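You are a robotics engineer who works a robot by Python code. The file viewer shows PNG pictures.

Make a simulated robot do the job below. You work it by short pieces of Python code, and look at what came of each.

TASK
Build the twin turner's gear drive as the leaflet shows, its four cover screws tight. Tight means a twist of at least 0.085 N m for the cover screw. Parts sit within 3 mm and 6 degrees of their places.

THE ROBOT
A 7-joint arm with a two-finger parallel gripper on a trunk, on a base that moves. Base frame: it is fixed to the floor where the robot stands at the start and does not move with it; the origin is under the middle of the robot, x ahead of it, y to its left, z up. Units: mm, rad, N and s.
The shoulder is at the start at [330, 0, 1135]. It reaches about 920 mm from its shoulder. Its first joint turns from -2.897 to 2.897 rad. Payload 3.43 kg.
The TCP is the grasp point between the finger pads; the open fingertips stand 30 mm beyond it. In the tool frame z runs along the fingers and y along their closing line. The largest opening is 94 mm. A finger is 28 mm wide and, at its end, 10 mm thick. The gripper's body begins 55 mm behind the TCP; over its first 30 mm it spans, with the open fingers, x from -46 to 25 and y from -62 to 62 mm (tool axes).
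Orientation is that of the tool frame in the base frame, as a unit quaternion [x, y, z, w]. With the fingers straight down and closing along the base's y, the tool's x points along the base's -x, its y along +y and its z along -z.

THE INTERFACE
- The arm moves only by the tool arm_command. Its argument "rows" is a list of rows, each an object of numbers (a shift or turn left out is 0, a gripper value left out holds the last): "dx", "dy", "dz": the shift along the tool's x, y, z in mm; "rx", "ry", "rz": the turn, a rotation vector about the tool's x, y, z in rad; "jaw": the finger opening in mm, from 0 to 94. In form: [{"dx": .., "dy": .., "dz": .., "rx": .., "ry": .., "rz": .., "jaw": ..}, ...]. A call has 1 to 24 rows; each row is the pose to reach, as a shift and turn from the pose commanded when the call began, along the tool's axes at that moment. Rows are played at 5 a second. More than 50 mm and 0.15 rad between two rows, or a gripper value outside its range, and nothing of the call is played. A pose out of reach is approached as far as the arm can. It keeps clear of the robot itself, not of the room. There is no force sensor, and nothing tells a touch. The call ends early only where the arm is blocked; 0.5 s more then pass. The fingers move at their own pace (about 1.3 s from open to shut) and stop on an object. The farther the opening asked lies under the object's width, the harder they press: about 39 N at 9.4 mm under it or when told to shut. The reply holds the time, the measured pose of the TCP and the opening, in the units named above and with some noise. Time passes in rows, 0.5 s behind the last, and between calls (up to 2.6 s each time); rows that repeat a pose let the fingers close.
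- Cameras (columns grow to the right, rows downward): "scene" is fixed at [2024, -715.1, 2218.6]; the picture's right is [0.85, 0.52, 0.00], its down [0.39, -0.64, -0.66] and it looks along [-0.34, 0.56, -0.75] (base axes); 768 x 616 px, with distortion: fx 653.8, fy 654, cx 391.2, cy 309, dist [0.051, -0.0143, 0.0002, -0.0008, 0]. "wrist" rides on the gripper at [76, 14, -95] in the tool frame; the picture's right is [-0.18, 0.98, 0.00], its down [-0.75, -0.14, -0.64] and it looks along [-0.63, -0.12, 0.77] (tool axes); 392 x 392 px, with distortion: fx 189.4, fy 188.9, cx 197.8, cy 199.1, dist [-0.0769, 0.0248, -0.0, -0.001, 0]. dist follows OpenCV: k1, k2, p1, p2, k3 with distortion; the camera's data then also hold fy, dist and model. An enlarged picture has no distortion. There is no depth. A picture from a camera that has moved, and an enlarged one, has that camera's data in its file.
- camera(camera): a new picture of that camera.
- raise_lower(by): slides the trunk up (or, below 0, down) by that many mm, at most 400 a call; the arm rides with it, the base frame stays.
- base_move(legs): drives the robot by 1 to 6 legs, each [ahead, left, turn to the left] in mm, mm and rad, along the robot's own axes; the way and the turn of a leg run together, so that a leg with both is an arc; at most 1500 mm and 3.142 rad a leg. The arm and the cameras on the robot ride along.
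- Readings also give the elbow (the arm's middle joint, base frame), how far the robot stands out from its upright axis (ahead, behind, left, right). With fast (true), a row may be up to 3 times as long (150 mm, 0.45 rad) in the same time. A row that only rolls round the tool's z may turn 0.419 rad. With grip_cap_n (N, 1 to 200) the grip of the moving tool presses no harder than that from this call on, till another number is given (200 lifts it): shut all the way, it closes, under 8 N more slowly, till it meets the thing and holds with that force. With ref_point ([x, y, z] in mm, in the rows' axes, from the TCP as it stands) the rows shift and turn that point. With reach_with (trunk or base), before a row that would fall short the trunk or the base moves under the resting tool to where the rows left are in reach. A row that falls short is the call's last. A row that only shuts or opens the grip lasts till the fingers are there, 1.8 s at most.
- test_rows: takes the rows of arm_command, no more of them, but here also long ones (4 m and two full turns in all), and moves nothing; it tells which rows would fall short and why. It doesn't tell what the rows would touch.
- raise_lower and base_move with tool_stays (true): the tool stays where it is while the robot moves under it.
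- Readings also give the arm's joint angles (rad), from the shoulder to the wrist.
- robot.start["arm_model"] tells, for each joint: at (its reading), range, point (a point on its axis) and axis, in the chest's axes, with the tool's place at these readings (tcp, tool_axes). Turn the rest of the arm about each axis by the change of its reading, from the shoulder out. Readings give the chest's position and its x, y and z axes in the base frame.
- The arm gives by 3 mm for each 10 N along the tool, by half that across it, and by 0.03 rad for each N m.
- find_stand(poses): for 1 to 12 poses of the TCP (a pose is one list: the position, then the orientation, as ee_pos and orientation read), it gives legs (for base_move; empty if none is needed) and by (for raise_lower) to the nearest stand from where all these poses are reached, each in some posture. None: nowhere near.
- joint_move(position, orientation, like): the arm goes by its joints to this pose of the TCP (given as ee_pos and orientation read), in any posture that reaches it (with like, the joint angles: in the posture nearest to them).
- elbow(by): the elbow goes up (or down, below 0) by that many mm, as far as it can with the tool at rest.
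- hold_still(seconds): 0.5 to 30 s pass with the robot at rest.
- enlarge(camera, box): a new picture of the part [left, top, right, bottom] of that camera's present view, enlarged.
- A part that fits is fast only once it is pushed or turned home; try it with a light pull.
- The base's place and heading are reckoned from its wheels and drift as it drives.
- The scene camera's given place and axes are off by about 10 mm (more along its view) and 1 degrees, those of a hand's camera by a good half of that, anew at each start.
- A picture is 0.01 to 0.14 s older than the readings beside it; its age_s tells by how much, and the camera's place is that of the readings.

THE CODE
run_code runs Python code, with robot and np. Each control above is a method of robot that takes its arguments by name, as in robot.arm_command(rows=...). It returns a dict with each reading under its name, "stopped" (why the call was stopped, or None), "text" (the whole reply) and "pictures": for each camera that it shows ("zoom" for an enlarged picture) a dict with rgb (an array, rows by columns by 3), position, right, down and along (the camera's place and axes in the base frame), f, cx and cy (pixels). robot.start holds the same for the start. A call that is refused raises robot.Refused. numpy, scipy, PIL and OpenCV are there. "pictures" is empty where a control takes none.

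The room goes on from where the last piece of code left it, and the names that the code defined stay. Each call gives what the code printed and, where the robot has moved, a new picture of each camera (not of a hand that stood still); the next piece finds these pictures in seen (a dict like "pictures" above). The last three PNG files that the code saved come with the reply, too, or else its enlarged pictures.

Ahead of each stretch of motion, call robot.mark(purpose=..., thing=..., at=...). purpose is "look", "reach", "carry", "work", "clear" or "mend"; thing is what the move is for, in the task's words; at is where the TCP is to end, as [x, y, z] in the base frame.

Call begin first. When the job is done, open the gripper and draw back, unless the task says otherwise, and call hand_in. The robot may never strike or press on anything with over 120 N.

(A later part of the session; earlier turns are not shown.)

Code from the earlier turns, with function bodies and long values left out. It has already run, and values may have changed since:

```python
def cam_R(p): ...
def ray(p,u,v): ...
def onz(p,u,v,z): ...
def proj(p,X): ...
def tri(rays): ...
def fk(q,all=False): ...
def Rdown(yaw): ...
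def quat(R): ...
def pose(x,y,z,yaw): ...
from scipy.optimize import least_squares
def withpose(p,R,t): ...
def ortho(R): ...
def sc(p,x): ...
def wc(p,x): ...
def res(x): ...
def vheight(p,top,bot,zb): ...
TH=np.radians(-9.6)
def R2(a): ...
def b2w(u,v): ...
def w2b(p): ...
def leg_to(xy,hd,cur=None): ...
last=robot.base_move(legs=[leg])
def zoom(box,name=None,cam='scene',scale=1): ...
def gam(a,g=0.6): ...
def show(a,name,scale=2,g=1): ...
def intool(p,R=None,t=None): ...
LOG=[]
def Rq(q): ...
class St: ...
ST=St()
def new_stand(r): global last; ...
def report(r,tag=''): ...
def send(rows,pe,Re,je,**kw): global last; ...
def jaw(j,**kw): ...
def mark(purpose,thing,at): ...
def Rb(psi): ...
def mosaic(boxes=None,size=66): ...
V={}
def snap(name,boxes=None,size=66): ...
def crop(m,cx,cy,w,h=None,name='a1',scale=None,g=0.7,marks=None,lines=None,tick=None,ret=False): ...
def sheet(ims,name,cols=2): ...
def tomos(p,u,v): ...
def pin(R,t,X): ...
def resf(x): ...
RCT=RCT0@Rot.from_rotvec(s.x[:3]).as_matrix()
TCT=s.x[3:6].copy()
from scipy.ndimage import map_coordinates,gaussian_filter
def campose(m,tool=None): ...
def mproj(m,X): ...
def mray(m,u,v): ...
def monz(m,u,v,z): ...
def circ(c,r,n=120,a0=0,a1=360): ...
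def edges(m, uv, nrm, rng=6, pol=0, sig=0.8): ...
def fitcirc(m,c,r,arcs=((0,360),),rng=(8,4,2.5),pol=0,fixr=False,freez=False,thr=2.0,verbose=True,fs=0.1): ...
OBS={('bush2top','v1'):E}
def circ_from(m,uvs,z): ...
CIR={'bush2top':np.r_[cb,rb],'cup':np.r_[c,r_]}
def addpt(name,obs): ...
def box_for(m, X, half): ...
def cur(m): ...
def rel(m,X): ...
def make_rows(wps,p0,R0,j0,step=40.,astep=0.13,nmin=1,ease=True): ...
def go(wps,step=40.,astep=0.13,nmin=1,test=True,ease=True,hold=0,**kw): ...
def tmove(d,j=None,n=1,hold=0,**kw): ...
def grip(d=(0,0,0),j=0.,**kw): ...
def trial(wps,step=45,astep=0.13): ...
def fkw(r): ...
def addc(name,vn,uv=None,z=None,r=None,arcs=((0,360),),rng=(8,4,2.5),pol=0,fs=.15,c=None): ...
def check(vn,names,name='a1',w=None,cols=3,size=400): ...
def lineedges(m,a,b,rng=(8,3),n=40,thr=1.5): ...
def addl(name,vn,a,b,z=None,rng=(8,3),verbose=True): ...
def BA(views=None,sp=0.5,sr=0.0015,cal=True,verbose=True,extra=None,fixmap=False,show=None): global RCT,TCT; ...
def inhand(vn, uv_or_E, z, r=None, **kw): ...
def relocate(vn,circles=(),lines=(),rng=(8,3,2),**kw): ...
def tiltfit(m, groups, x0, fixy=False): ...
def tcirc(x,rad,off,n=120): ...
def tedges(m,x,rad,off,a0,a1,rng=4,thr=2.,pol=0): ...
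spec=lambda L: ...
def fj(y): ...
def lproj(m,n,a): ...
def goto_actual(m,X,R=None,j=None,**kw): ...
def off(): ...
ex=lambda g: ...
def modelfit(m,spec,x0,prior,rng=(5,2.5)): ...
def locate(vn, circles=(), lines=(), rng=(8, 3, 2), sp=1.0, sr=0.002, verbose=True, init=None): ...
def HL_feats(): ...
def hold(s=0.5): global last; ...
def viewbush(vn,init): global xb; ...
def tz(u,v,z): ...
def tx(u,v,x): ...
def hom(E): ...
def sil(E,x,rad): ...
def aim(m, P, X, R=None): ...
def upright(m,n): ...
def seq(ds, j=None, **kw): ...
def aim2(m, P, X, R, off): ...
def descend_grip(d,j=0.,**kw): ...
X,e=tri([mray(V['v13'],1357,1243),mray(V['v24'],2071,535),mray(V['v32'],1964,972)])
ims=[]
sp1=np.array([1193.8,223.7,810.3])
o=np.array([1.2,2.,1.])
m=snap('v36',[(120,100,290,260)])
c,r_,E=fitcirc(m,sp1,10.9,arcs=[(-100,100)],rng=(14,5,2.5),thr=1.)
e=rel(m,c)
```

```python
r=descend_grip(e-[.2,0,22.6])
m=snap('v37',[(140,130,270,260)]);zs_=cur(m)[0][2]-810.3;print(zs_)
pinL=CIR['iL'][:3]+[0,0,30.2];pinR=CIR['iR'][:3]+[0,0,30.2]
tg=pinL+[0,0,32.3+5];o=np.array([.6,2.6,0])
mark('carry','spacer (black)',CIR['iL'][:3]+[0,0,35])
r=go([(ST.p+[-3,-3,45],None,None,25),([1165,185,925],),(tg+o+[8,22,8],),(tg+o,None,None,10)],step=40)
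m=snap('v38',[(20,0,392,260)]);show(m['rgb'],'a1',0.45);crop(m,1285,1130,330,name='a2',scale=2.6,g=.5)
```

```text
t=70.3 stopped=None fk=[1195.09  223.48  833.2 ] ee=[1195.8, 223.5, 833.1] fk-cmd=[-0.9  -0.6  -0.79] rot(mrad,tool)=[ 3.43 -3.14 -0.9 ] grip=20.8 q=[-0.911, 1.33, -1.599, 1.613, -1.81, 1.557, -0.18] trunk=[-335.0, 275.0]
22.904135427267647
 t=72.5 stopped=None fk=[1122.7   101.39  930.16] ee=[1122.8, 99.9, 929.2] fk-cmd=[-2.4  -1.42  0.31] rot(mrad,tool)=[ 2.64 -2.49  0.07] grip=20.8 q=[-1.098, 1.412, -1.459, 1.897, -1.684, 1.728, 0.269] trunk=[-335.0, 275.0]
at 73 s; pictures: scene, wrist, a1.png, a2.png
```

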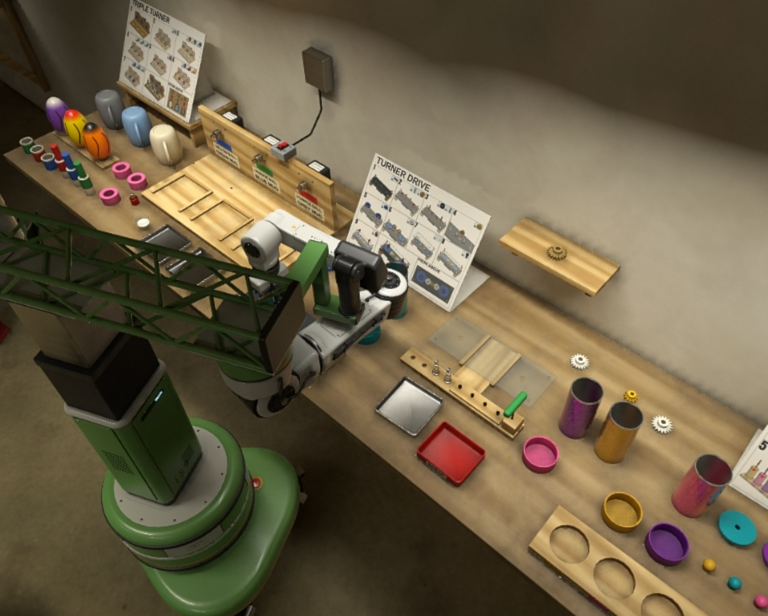

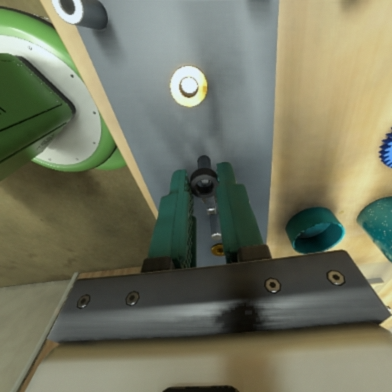

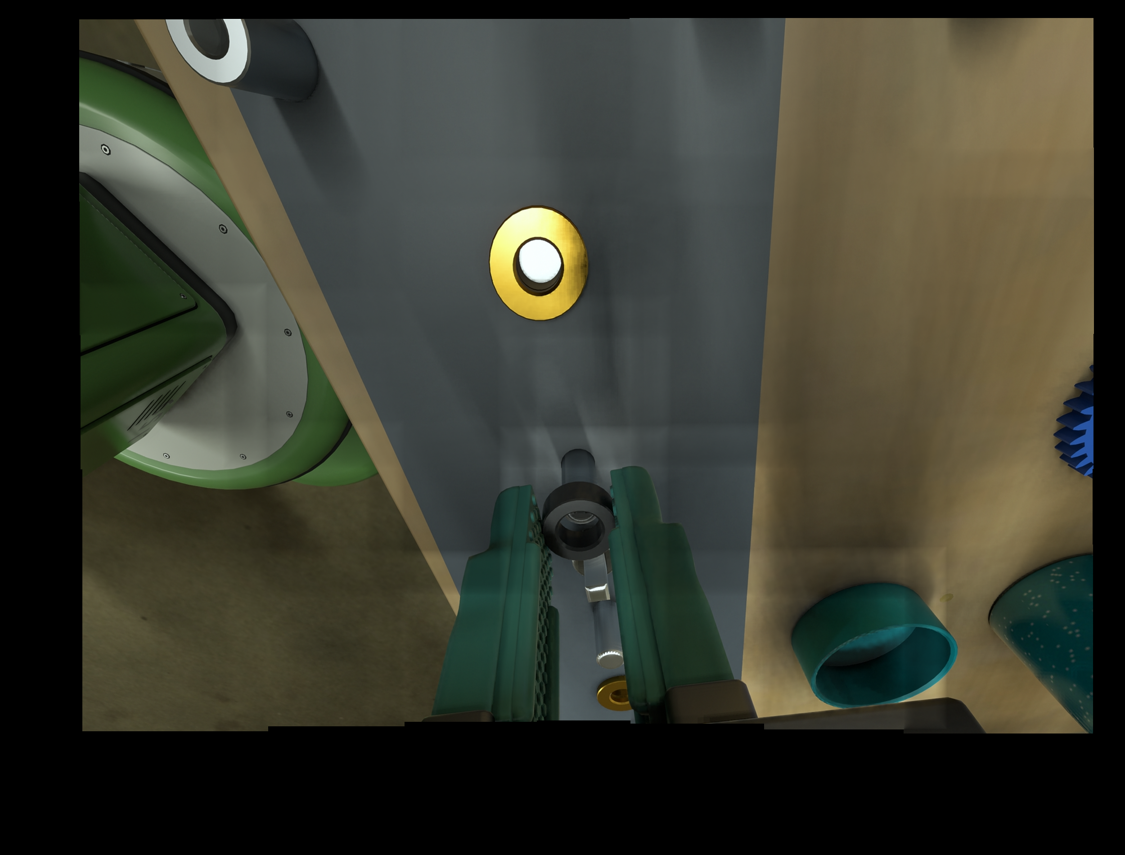

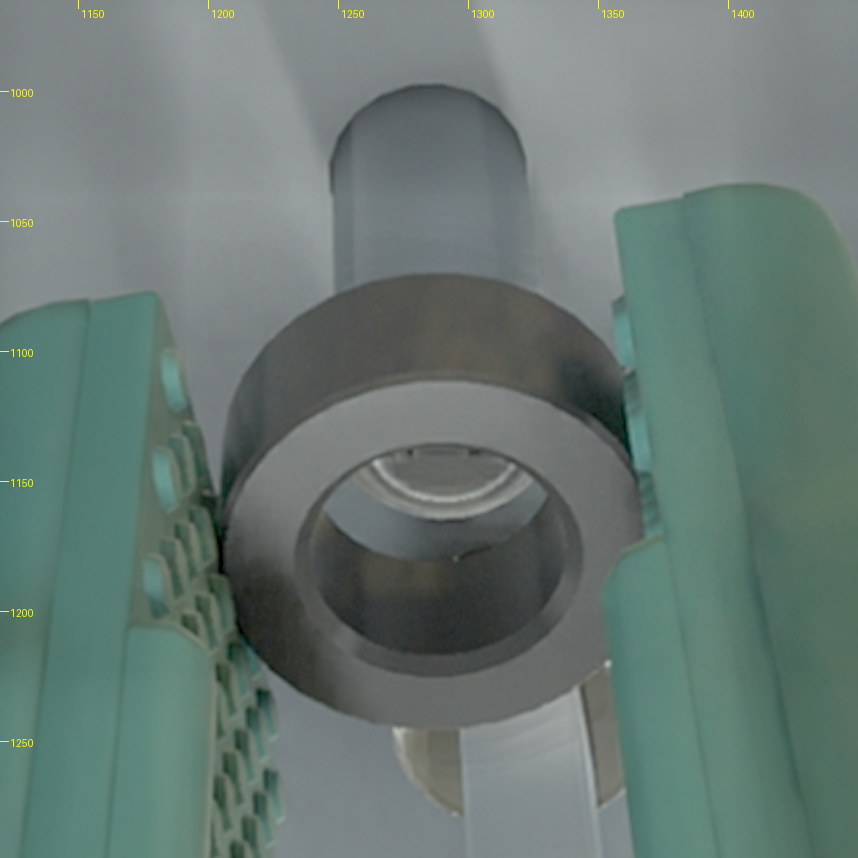

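```python
locate('v38',['bL',('iL',[(110,230)]),('tcup',[(130,260)])],[('eB',-150,-20),('eF',-140,-70)],rng=(8,4,2));e=rel(m,pinL);print('pin top',e)
SPC=[(7.1,0,0,360),(10.65,0,-50,50),(11,9.5,-60,60)]
xs_,Es=modelfit(m,SPC,[0,0,22.7,0,0],[3,1,.5,.005,.01])
crop(m,1285,1130,300,name='a2',scale=2.8,g=.5,lines=[np.concatenate([tcirc(xs_,a,b) for a,b,_,_ in SPC]),mproj(m,circ(pinL-[0,0,1.5],6))])
d=e-xs_[:3]-[0,0,9.8];print(d)
```

```text
locate v38 [1122.49  100.46  929.46] tool-fk [-0.21 -0.93 -0.7 ] tool-cmd [-2.6  -2.35 -0.39] [-0.17  0.27  0.54] {'bL': (114, 0.2), 'iL': (40, 0.3), 'tcup': (38, 0.2), 'eB': (40, 0.2), 'eF': (40, 0.1)}
pin top [-1.93  0.28 36.91]
model v38 [ 0.54  0.07 22.41] [ 0.05 -0.36] rms 0.07
[-2.47  0.2   4.7 ]
at 73 s; pictures: a2.png
```

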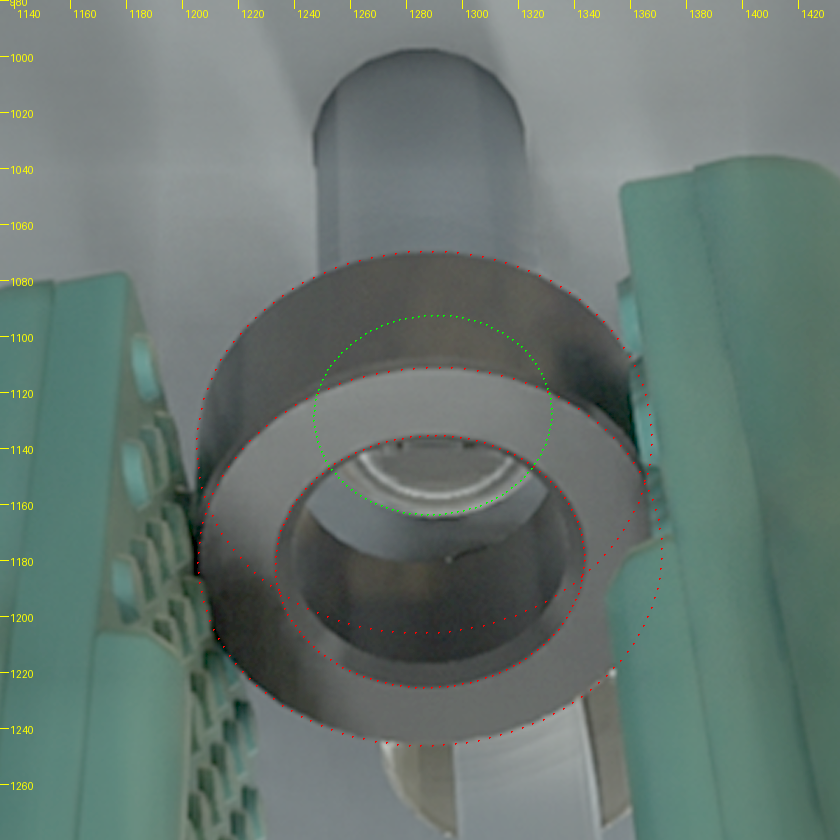

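```python
r=seq([(-2.,.2,1.5),(-2.1,.2,4),(-2.1,.2,6),(-2.1,.2,8),(-2.1,.2,10.5)])
m=snap('v39',[(80,30,392,260)]);locate('v39',['bL',('tcup',[(130,260)])],[('eB',-150,-20),('eF',-140,-80)],rng=(6,3,2),init='v38');e=rel(m,pinL);print('pin top',e)
xs_,Es=modelfit(m,SPC,xs_,[3,1,.5,.005,.03])
if e[2]<28.5 and abs(xs_[4])<.03:
    dz=e[2]+30.2-32.2-1.0;r=seq([(0,0,dz*f) for f in (.25,.55,.85,1)],j=32.)
    m=snap('v40',[(80,30,392,260)]);locate('v40',['bL',('tcup',[(130,260)])],[('eB',-150,-20),('eF',-140,-90)],rng=(6,3,2),init='v38')
crop(m,1285,1200,400,name='a2',scale=2.2,g=.5,lines=[mproj(m,circ(CIR['iL'][:3]+[0,0,9.8],10.65)),mproj(m,circ(pinL-[0,0,1.5],6))])
```

```text
t=73.9 stopped=None fk=[1124.91  101.29  919.43] ee=[1125.4, 101.3, 919.4] fk-cmd=[-2.28 -1.29  0.08] rot(mrad,tool)=[ 3.02 -3.69  0.72] grip=20.8 q=[-1.089, 1.398, -1.478, 1.901, -1.702, 1.716, 0.265] trunk=[-335.0, 275.0]
locate v39 [1124.57  100.4   918.81] tool-fk [-0.34 -0.89 -0.62] tool-cmd [-2.62 -2.18 -0.54] [0.16 0.95 0.62] {'bL': (114, 0.2), 'tcup': (38, 0.2), 'eB': (40, 0.1), 'eF': (40, 0.1)}
pin top [ 0.1  -0.11 26.26]
model v39 [ 0.57  0.08 22.26] [0.05 0.03] rms 0.08
 t=75.4 stopped=None fk=[1125.02  101.61  895.26] ee=[1124.4, 101.2, 894.1] fk-cmd=[-2.17 -0.96 -0.84] rot(mrad,tool)=[ 0.93  0.62 -0.37] grip=31.7 q=[-1.08, 1.368, -1.52, 1.899, -1.747, 1.682, 0.255] trunk=[-335.0, 275.0]
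locate v40 [1124.98  100.72  894.43] tool-fk [-0.04 -0.89 -0.83] tool-cmd [-2.21 -1.86 -1.67] [ 0.2   0.22 -0.06] {'bL': (118, 0.3), 'tcup': (33, 0.2), 'eB': (38, 0.1), 'eF': (40, 0.1)}
at 75 s; pictures: scene, wrist, a2.png
```

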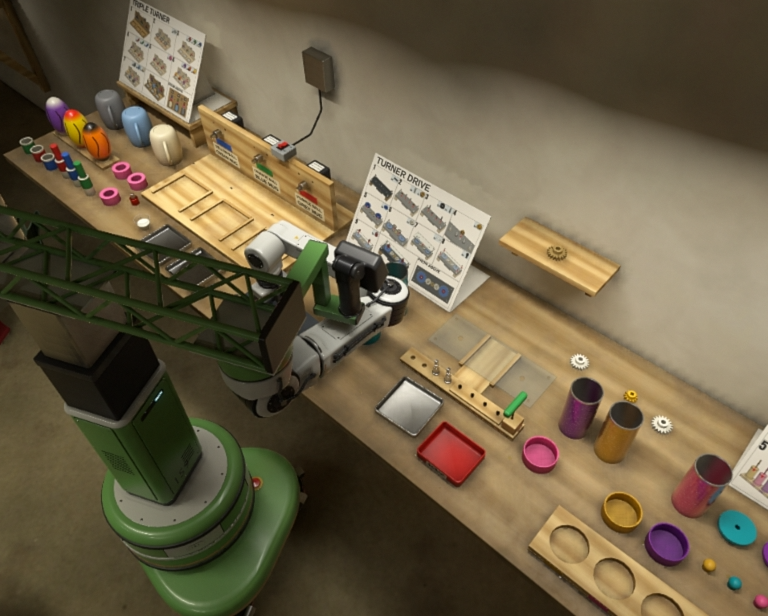

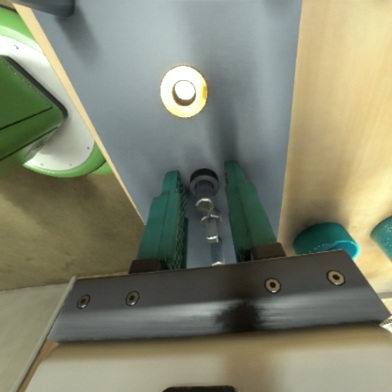

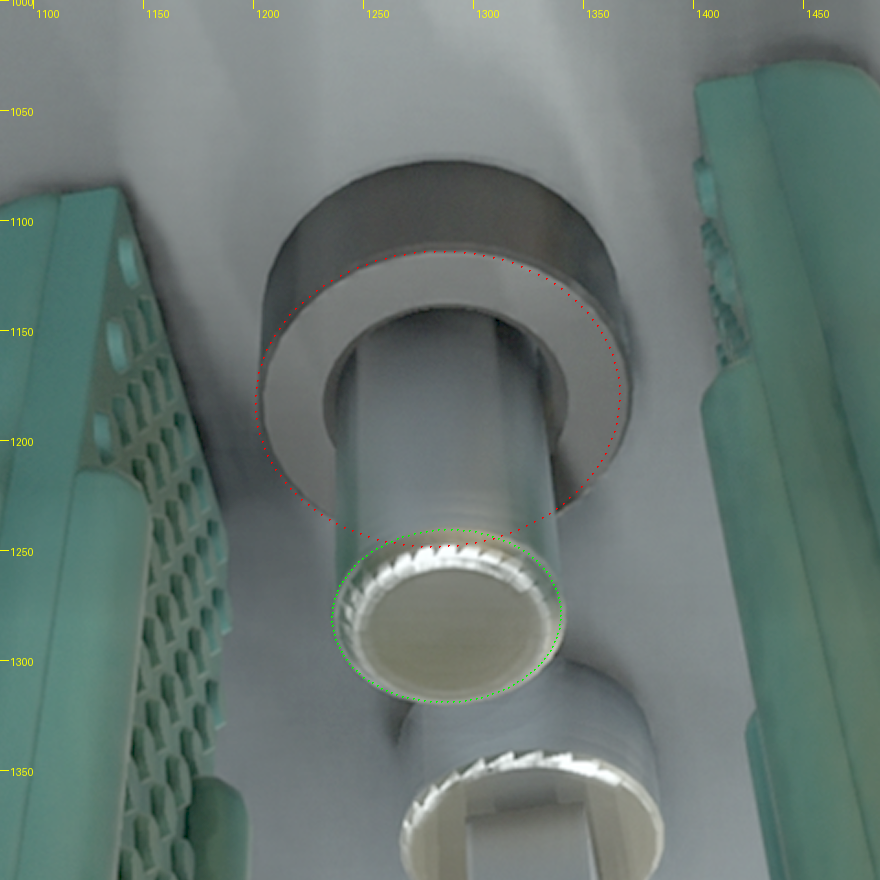

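```python
def vline_z(m,uv,xy):
    o,r=mray(m,*uv);t=np.dot(np.array(xy[:2])-o[:2],r[:2])/np.dot(r[:2],r[:2]);return o[2]+r[2]*t
def sq(c,a,ang,n=25):
    k=np.array([[1,1],[-1,1],[-1,-1],[1,-1],[1,1]])*a/2;k=k@R2(ang).T
    P=np.concatenate([np.linspace(k[i],k[i+1],n) for i in range(4)]);return np.c_[P+np.array(c[:2]),np.full(len(P),c[2])]
ims=[]
for vn,s_ in [('v5',sh1),('v5',sh2),('v11',sh1),('v22',sh1)]:
    m=V[vn];L=[mproj(m,sq(s_-[0,0,1],9,TH)),mproj(m,circ(s_-[0,0,17],6)),mproj(m,sq(s_-[0,0,27.5],14,TH)),mproj(m,circ(s_-[0,0,46.5],10.5)),mproj(m,circ(s_-[0,0,52],11))]
    q=np.concatenate(L);w=int(np.ptp(q,axis=0).max()*1.2);q=(q.max(0)+q.min(0))/2
    ims.append(crop(m,q[0],q[1],w,scale=620/w,lines=L,ret=True))
sheet(ims,'a1')
```

```text
at 75 s; pictures: a1.png
```

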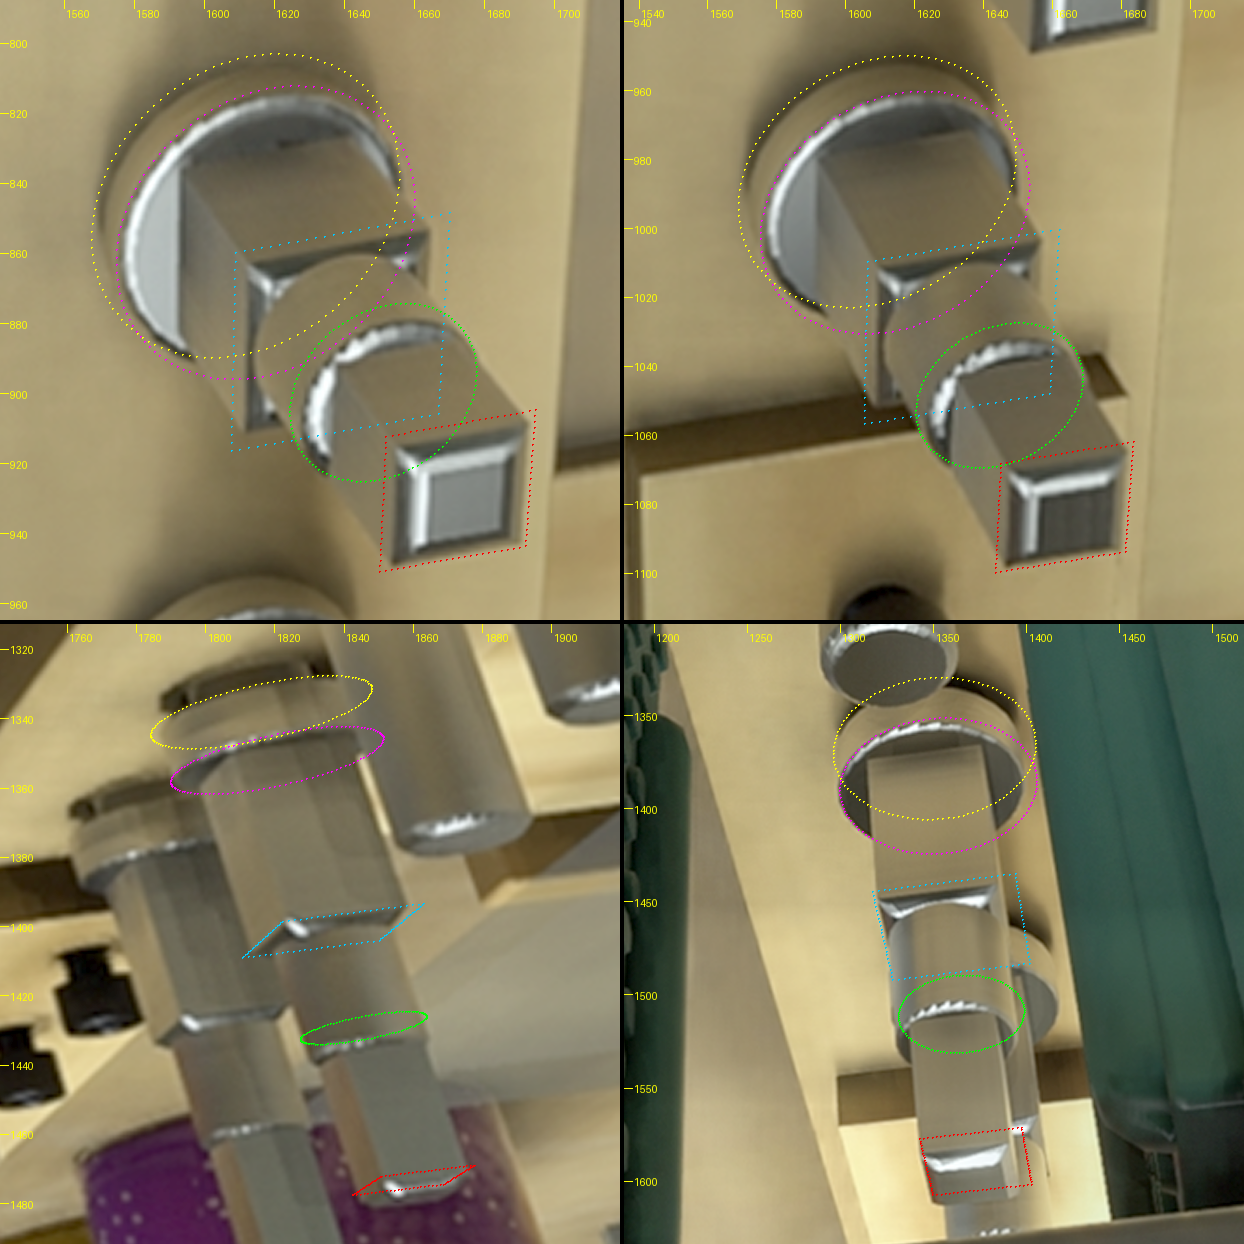

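```python
mark('reach','shaft (output)',sh1+[0,0,-12])
o=np.array([0,1.3,1.])
r=go([(ST.p+[0,0,38],None,None,22),([1190,135,942],None,26.),([1480,190,938],),(sh1+o+[-12,0,52],Rb(0)),(sh1+o+[0,0,38],None,None,14)],step=45)
m=snap('v41',[(100,40,300,260)]);crop(m,1285,900,1000,name='a1',scale=.9,g=.6)
s_=sh1;crop(m,1285,1080,300,name='a2',scale=2.8,g=.6,lines=[mproj(m,sq(s_-[0,0,1.2],8,TH)),mproj(m,circ(s_-[0,0,14.5],5.75)),mproj(m,sq(s_-[0,0,27.5],12,TH)),mproj(m,circ(s_-[0,0,46.5],10)),mproj(m,circ(s_-[0,0,52],10))])
```

```text
t=78.8 stopped=None fk=[1575.11  185.73  910.78] ee=[1574.9, 186.3, 911.1] fk-cmd=[ 2.71 -2.02 -2.59] rot(mrad,tool)=[-0.1   2.65 -4.2 ] grip=25.7 q=[0.0, 1.484, -1.539, 1.805, -1.646, 1.62, -0.953] trunk=[-335.0, 275.0]
at 79 s; pictures: scene, wrist, a1.png, a2.png
```

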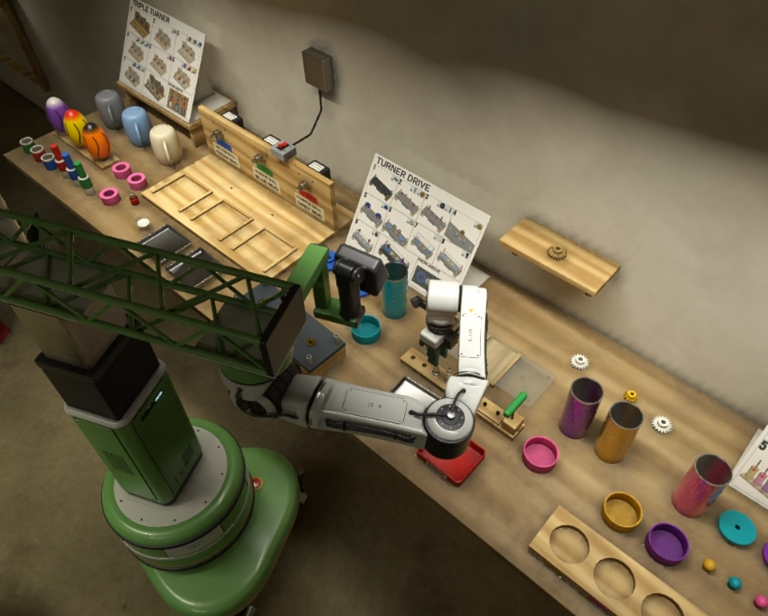

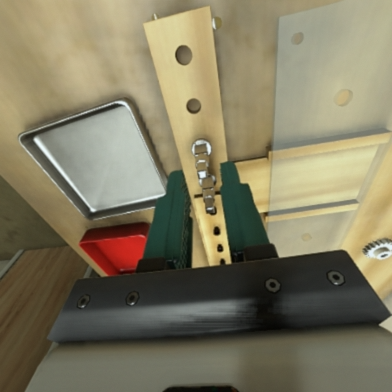

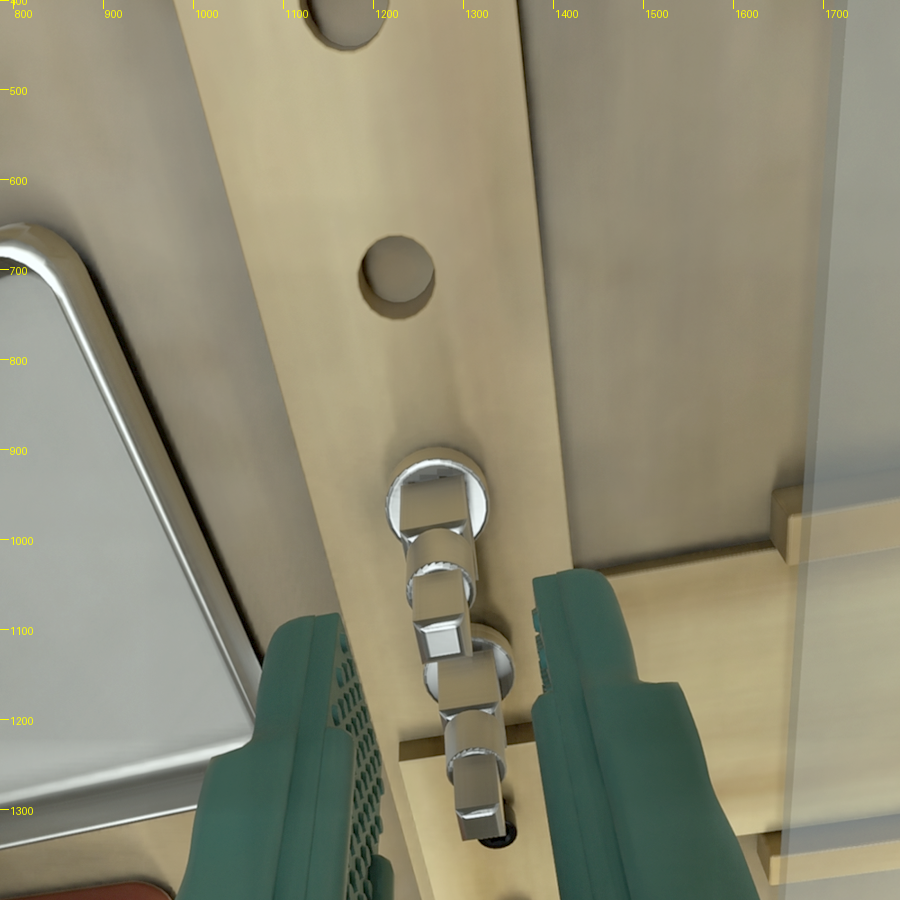

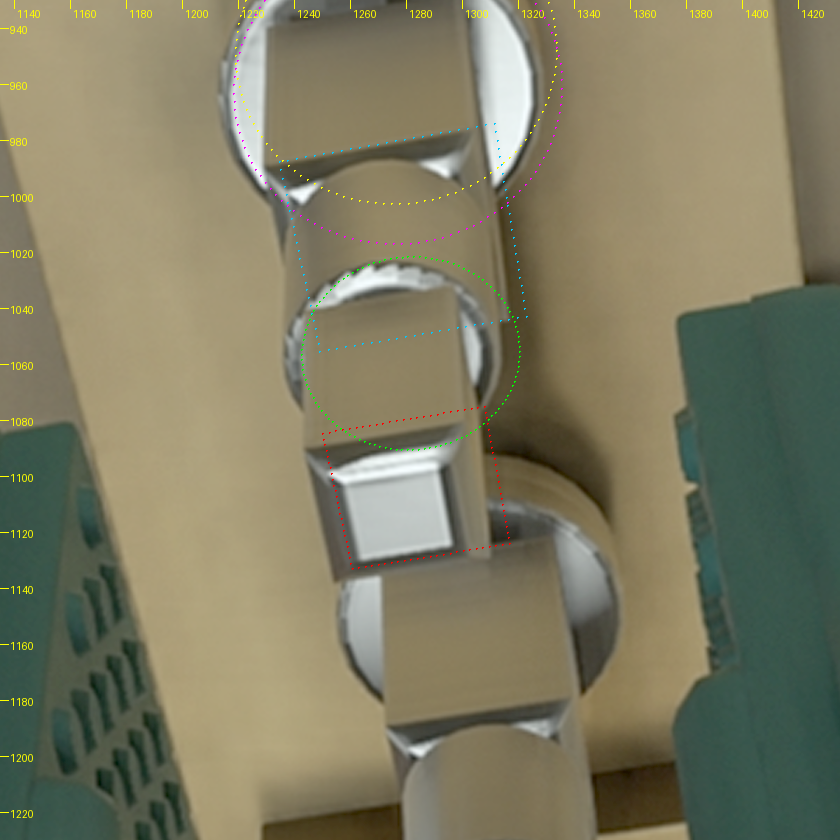

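```python
e=rel(m,monz(m,1277,1113,874.3));print(e)
r=descend_grip(e-[0,0,-12]+[.5,.4,-1])
m=snap('v42',[(140,80,270,270)]);crop(m,1285,1200,500,name='a2',scale=1.8,g=.6)
tg=CIR['hR'][:3]+[0,0,4+55+8];o=np.array([.6,2.6,0])
mark('carry','shaft (output)',CIR['hR'][:3]+[0,0,44])
r=go([(ST.p+[0,0,12],None,None,12),(ST.p+[0,0,42],None,None,25),([1520,185,940],),([1320,160,948],),(tg+o+[12,22,8],Rb(-2.4)),(tg+o,None,None,10)],step=45)
m=snap('v43',[(20,0,392,270)]);show(m['rgb'],'a1',0.45);crop(m,1285,1200,560,name='a3',scale=1.6,g=.6)
```

```text
[ 2.2  -0.77 36.48]
 t=80.7 stopped=None fk=[1571.13  186.29  864.3 ] ee=[1571.3, 186.8, 864.0] fk-cmd=[ 1.45 -1.55 -1.58] rot(mrad,tool)=[ 1.52  1.96 -3.24] grip=11.1 q=[-0.005, 1.426, -1.613, 1.794, -1.719, 1.562, -0.951] trunk=[-328.0, 282.0]
 t=83.4 stopped=stopped in row 12: the arm was blocked (arm near the robot's body); the commanded pose is now the measured one fk=[1294.66  122.12  940.57] ee=[1294.5, 123.0, 941.1] fk-cmd=[34.04 48.15 11.23] rot(mrad,tool)=[ -6.36  -2.28 -22.63] grip=11.0 q=[-0.588, 1.597, -1.48, 2.112, -1.508, 1.637, -0.028] trunk=[-304.0, 306.0]
STOPPED time: 83.4
ee_pos: [1294.5, 123.0, 941.1]
orientation: [0.093, 0.996, 0.003, 0.002]
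grip_width: 11.0
joint angles: [-0.588, 1.597, -1.48, 2.112, -1.508, 1.637, -0.028]
elbow: [1619.4, 78.9, 1122.9]
joints allow a turn about the tool's z of: [2.967, -2.967]
trunk travel left (down, up): [-304.0, 306.0]
robot x, y, heading: [1071.0, -282.8, 0.222]
stands out: [686.0, 450.0, 457.0, 331.0]
chest position: [1392.5, -217.2, 1108.9]
chest axes: [[0.9751, 0.2219, -0.0001], [-0.2219, 0.9751, -0.0001], [0.0, 0.0001, 1.0]]
stopped in row 12: the arm was blocked (arm near the robot's body); the commanded pose is now the measured one
at 83 s; pictures: scene, wrist, a2.png, a1.png, a3.png
```

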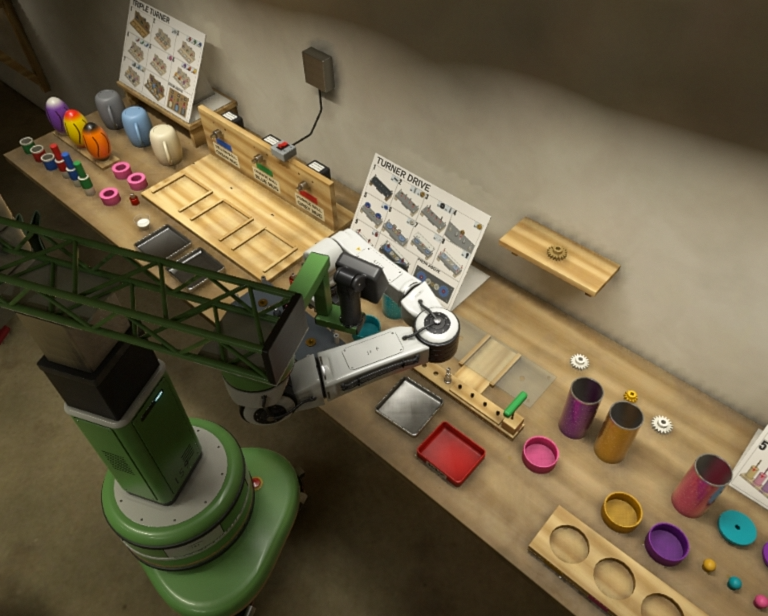

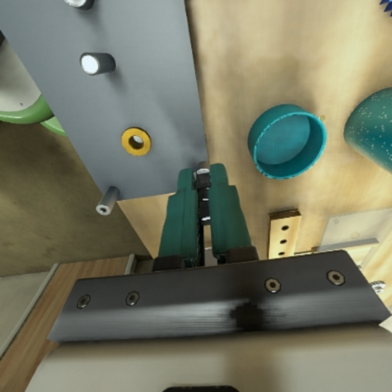

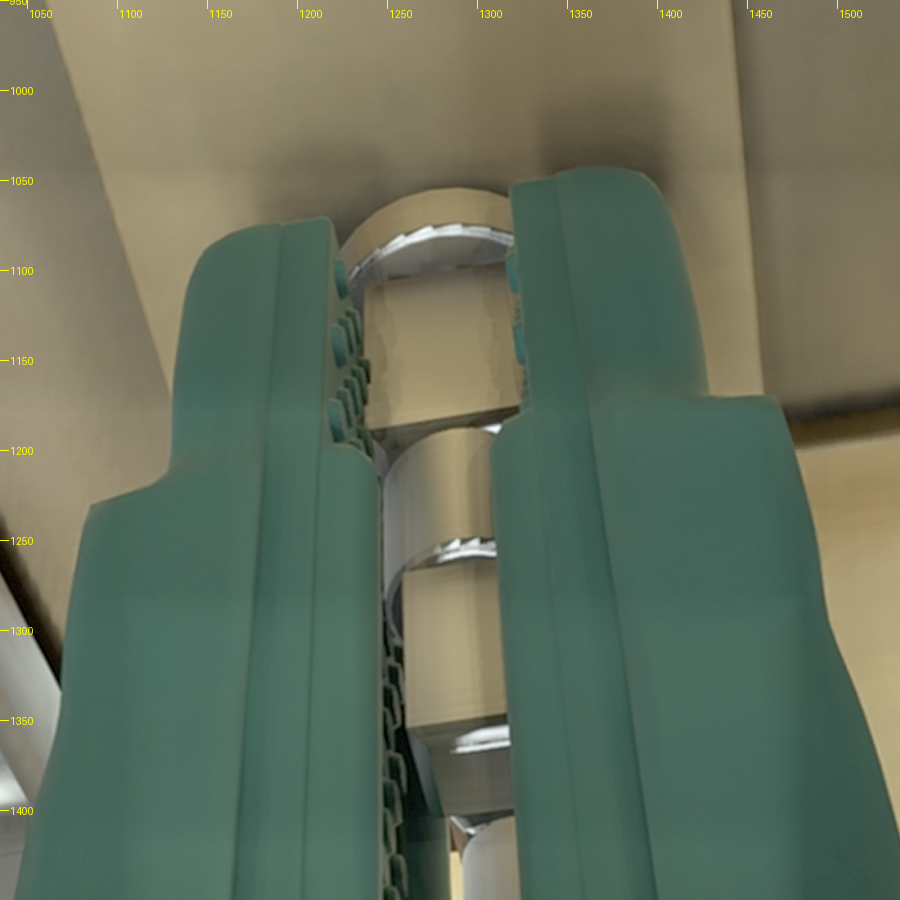

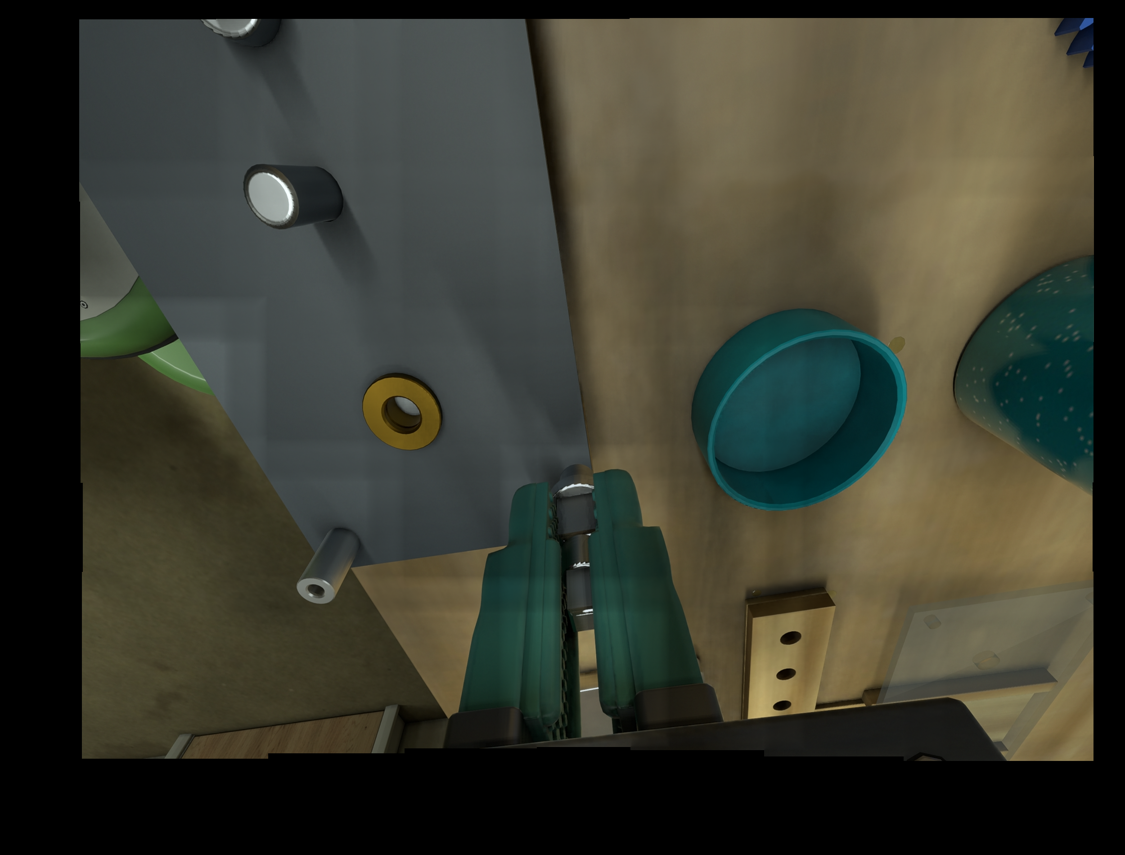

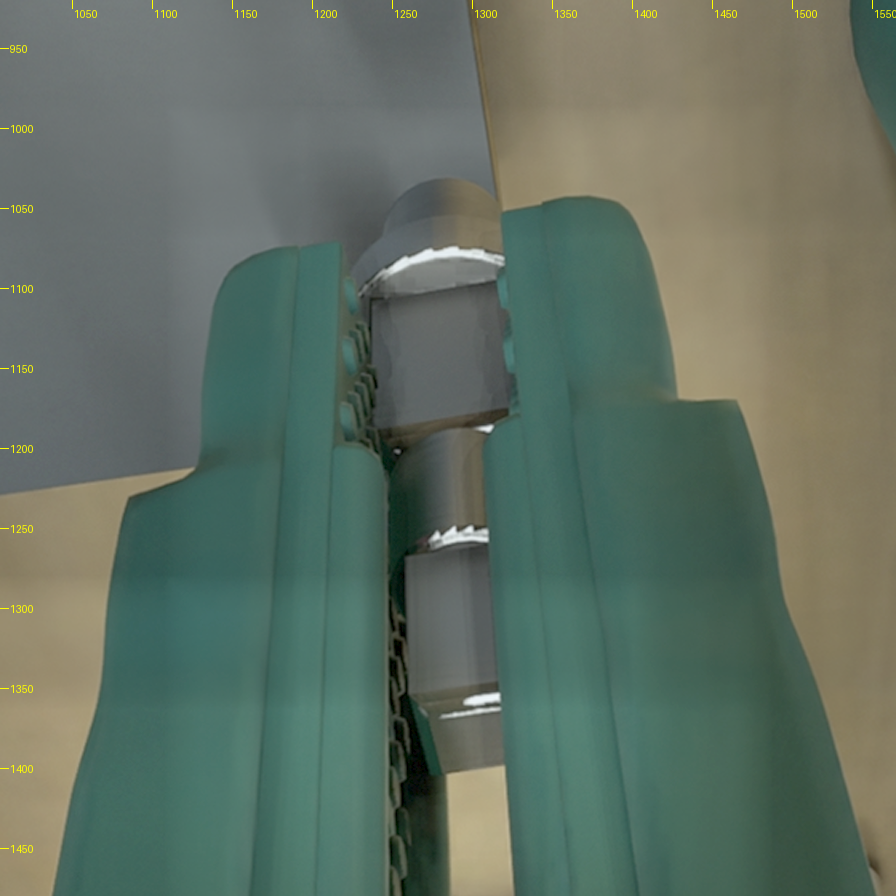

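```python
def resync():
    # after a stop or a base/trunk move, take the command from the readings
    p,R=fkw(last);ST.p=p.copy();ST.R=R
def send(rows,pe,Re,je,**kw):
    global last
    r=robot.arm_command(rows=rows,**kw);last=r
    ST.p=np.array(pe,float);ST.R=Re;ST.jaw=je
    LOG.append(dict(r={k:v for k,v in r.items() if k!='pictures'},cmd=(ST.p.copy(),ST.R.copy()),stand=ST.id))
    report(r)
    if r['stopped']:
        resync();raise RuntimeError('STOPPED '+r['text'])
    return r
resync()
mark('mend','trunk clear of the arm',ST.p)
last=robot.raise_lower(by=110,tool_stays=True);report(last);print(last['elbow'],last['chest position']);resync()
print(trial([(tg+o+[12,22,8],Rb(-2.4)),(tg+o,)]))
```

```text
t=85.9 stopped=None fk=[1294.45  123.3   940.47] ee=[1294.5, 122.7, 941.4] fk-cmd=[-0.21  1.18 -0.09] rot(mrad,tool)=[ 0.9  -1.21 -2.48] grip=11.0 q=[-0.583, 1.443, -1.7, 2.094, -1.752, 1.527, -0.044] trunk=[-414.0, 196.0]
[1618.2, 71.6, 1165.0] [1392.4, -216.2, 1219.7]
every row is in reach
at 86 s; pictures: scene, wrist
```

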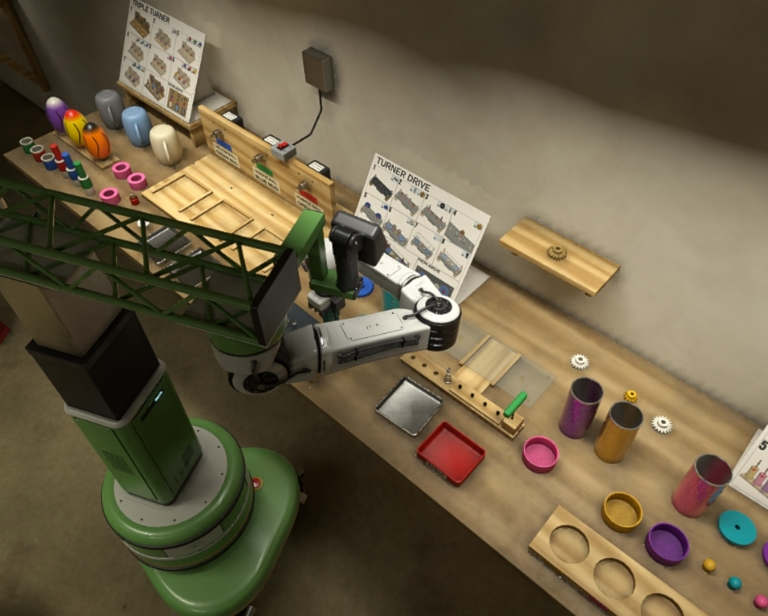

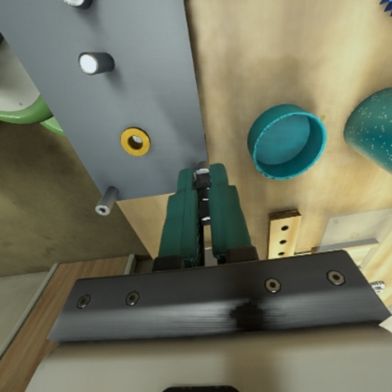

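```python
def prof(m,u,v0,v1,w=6):
    a=m['rgb'][v0:v1,u-w:u+w+1].astype(float).mean(axis=(1,2));g=np.gradient(gaussian_filter(a,.7));o=[]
    for i in range(1,len(g)-1):
        if abs(g[i])>1.5 and abs(g[i])>=abs(g[i-1]) and abs(g[i])>abs(g[i+1]):
            d=(abs(g[i-1])-abs(g[i+1]))/(2*(abs(g[i-1])-2*abs(g[i])+abs(g[i+1])));o.append((round(v0+i+d,1),round(g[i],1)))
    return [(float(a),float(b)) for a,b in o]
print(prof(V['v41'],1274,880,1145,3));print(prof(V['v42'],1290,1020,1420,3));print(prof(V['v43'],1288,1020,1420,3))
sheet([crop(V['v41'],1275,1010,280,scale=3,g=.7,ret=True,tick=10),crop(V['v43'],1285,1215,400,scale=2.1,g=.7,ret=True,tick=20)],'a1')
```

```text
[(891.1, -4.8), (896.7, 5.6), (907.2, -1.7), (910.7, 49.1), (915.8, -50.8), (920.5, -5.6), (928.2, -6.3), (931.2, 4.8), (935.4, 2.6), (939.9, 2.0), (981.0, -16.2), (986.7, 18.1), (1022.0, -7.5), (1025.0, 39.8), (1031.5, -56.2), (1035.1, 7.2), (1040.0, 1.9), (1045.8, 2.3), (1084.7, -15.5), (1091.6, 60.6), (1095.1, -11.9), (1097.0, 14.6), (1099.6, -37.8), (1102.4, 12.2), (1128.0, -51.0), (1132.5, 9.8)]
[(1040.6, -1.6), (1050.6, -3.1), (1054.0, 19.4), (1074.9, 32.5), (1080.2, -47.7), (1084.8, -1.5), (1090.6, -2.2), (1096.2, -3.1), (1099.2, 3.4), (1104.3, 2.9), (1107.1, 3.0), (1173.0, 1.9), (1180.0, -26.8), (1184.1, -3.4), (1187.6, 28.1), (1191.0, -1.8), (1247.0, -1.9), (1251.0, 25.6), (1254.2, -8.4), (1255.9, 21.7), (1258.8, -63.3), (1263.0, 6.1), (1268.1, 3.1), (1272.5, 3.9), (1279.7, 2.3), (1344.7, -1.6), (1349.4, -22.7), (1353.5, -1.5), (1358.6, 21.0), (1362.1, -6.6), (1364.8, 25.5), (1367.5, -40.3), (1401.1, -2.0), (1404.1, 18.9), (1411.5, -8.4)]
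[(1031.0, -3.9), (1053.9, 2.6), (1074.0, 54.0), (1080.0, -43.5), (1098.9, -15.4), (1102.4, 2.0), (1105.2, 2.6), (1180.0, -5.4), (1183.6, -3.0), (1187.5, 10.6), (1250.7, 31.5), (1258.7, -55.0), (1263.1, -4.0), (1268.9, 1.8), (1271.2, 1.8), (1273.9, 1.5), (1349.4, -5.3), (1356.3, 3.0), (1359.8, -1.8), (1364.9, 43.2), (1367.9, -40.4), (1402.6, 30.0)]
at 86 s; pictures: a1.png
```

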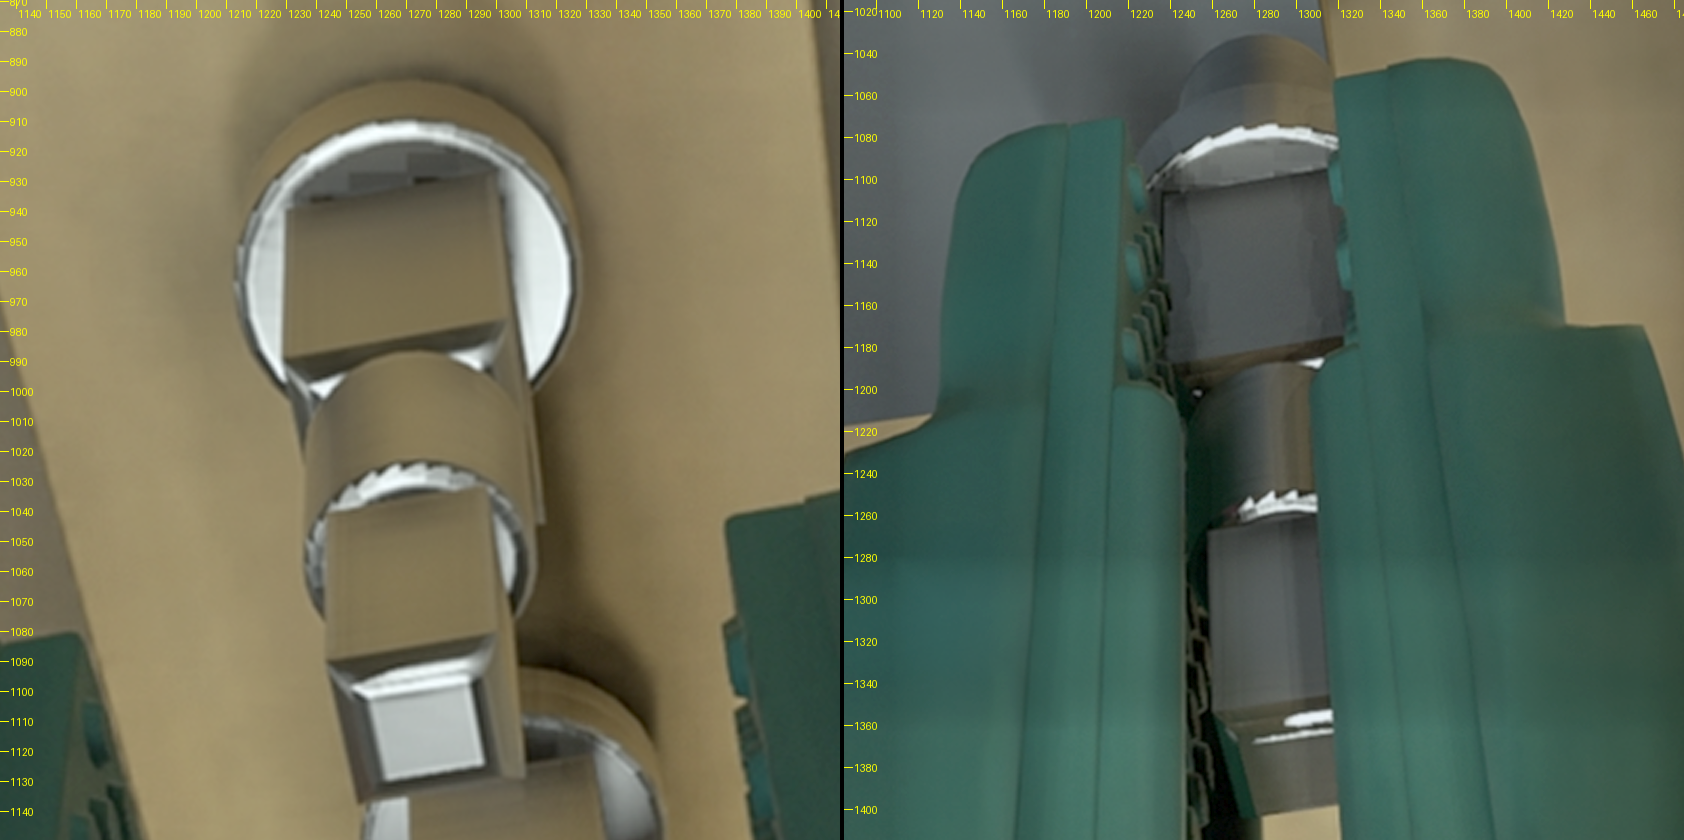

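```python
# (radial offset toward camera, depth below top) of the near-side edges; v in v41 (u=1274), v in hand (u=1288)
SH_R=dict(colb=10.,colt=10.,sqb=6.,sqt=6.,rndb=5.7,rndt=5.7,tsqb=4.,tsqt=4.)
v41e=dict(colb=896.7,colt=910.5,sqb=931.2,sqt=981.0,rndb=986.7,rndt=1024.5,tsqb=1035.1,tsqt=1084.7)
m=V['v41'];ax=rel(m,monz(m,1277,1113.5,874.3));print(ax)
SH_D={k:tx(1274,v,ax[0]+SH_R[k])[2]-ax[2] for k,v in v41e.items()};print({k:round(v,2) for k,v in SH_D.items()})
def shaft_fit(obs,u=1288,z0=None):
    def f(x):
        n=np.array([np.sin(x[2]),0,np.cos(x[2])]);e=np.array([np.cos(x[2]),0,-np.sin(x[2])]);r=[]
        for k,v in obs.items():
            P=np.array([x[0],0,x[1]])+n*SH_D[k]+e*SH_R[k];Q=tx(u,v,P[0]);r.append((Q[2]-P[2])/.2)
        if z0 is not None: r.append((x[1]-z0)/.5)
        return r
    s=least_squares(f,[0,-10,0]);x=s.x;print('top',x[:2],'tilt',np.degrees(x[2]),'res',np.array(s.fun)*.2);return x
obs=dict(colb=1053.9,colt=1074.2,sqb=1099.,sqt=1180.,rndb=1187.5,rndt=1250.5,tsqb=1263.1,tsqt=1349.4)
x=shaft_fit(obs);x=shaft_fit(obs,z0=cur(V['v42'])[0][2]*-1+874.3 and cur(V['v42'])[0][2]-874.3)
for d in [60,62,64,66,68]:
    P=np.array([x[0]+d*np.sin(x[2]),0,x[1]+d]);print(d,P,tz(1286,1031,P[2])-P)
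```

```text
[ 2.12 -0.79 36.48]
{'colb': np.float64(51.56), 'colt': np.float64(45.72), 'sqb': np.float64(46.91), 'sqt': np.float64(28.29), 'rndb': np.float64(26.96), 'rndt': np.float64(14.85), 'tsqb': np.float64(14.87), 'tsqt': np.float64(0.99)}
top [  3.23 -16.  ] tilt -2.139392931223181 res [ 0.01  0.29 -0.08 -0.33 -0.12  0.02  0.01  0.2 ]
top [ -2.07 -10.27] tilt 0.4546020204907628 res [-0.01  0.51 -0.39 -0.22 -0.03  0.17 -0.06 -0.02 -0.11]
60 [-1.59  0.   49.73] [8.9  1.74 0.  ]
62 [-1.58  0.   51.73] [7.82 1.62 0.  ]
64 [-1.56  0.   53.73] [ 6.74  1.49 -0.  ]
66 [-1.55  0.   55.73] [5.66 1.36 0.  ]
68 [-1.53  0.   57.73] [4.57 1.24 0.  ]
at 86 s; pictures: none, as the robot has not moved
```

```python
CIR['bR']=np.r_[CIR['hR'][:3]+[0,0,4],13.2]
Pb=np.array([-1.5,0,57.]);Rt=Rb(-2.4)
tg=CIR['bR'][:3]+[0,0,4]-Rt@Pb;o=np.array([0,.6,.3])
mark('carry','shaft (output)',tg-[0,0,19])
r=go([(tg+o+[10,18,8],Rt),(tg+o,None,None,8)],step=25)
m=snap('v44',[(60,20,392,260)])
locate('v44',['tcup'],[('eB',-30,60),('eF',-10,40)],rng=(12,4,2));print('bush',rel(m,CIR['bR'][:3]))
crop(m,1285,1100,300,name='a2',scale=3,g=.6,lines=[mproj(m,circ(CIR['bR'][:3],13.2)),mproj(m,circ(CIR['bR'][:3],7)),pin(RCT,TCT,circ(Pb-[0,0,1.3],5.7))]);show(m['rgb'],'a1',0.45)
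```

```text
t=87.4 stopped=None fk=[1258.38   71.09  928.96] ee=[1258.4, 71.3, 928.2] fk-cmd=[-0.16 -1.19  1.32] rot(mrad,tool)=[ 0.38  4.06 -0.07] grip=11.0 q=[-0.681, 1.4, -1.73, 2.203, -1.803, 1.541, 0.192] trunk=[-414.0, 196.0]
locate v44 [1259.01   71.28  929.13] tool-fk [0.63 0.19 0.17] tool-cmd [ 0.46 -1.    1.49] [ 0.58 -1.04 -0.64] {'tcup': (119, 0.3), 'eB': (40, 0.1), 'eF': (40, 0.1)}
bush [-1.16  0.27 62.79]
at 87 s; pictures: scene, wrist, a2.png, a1.png
```

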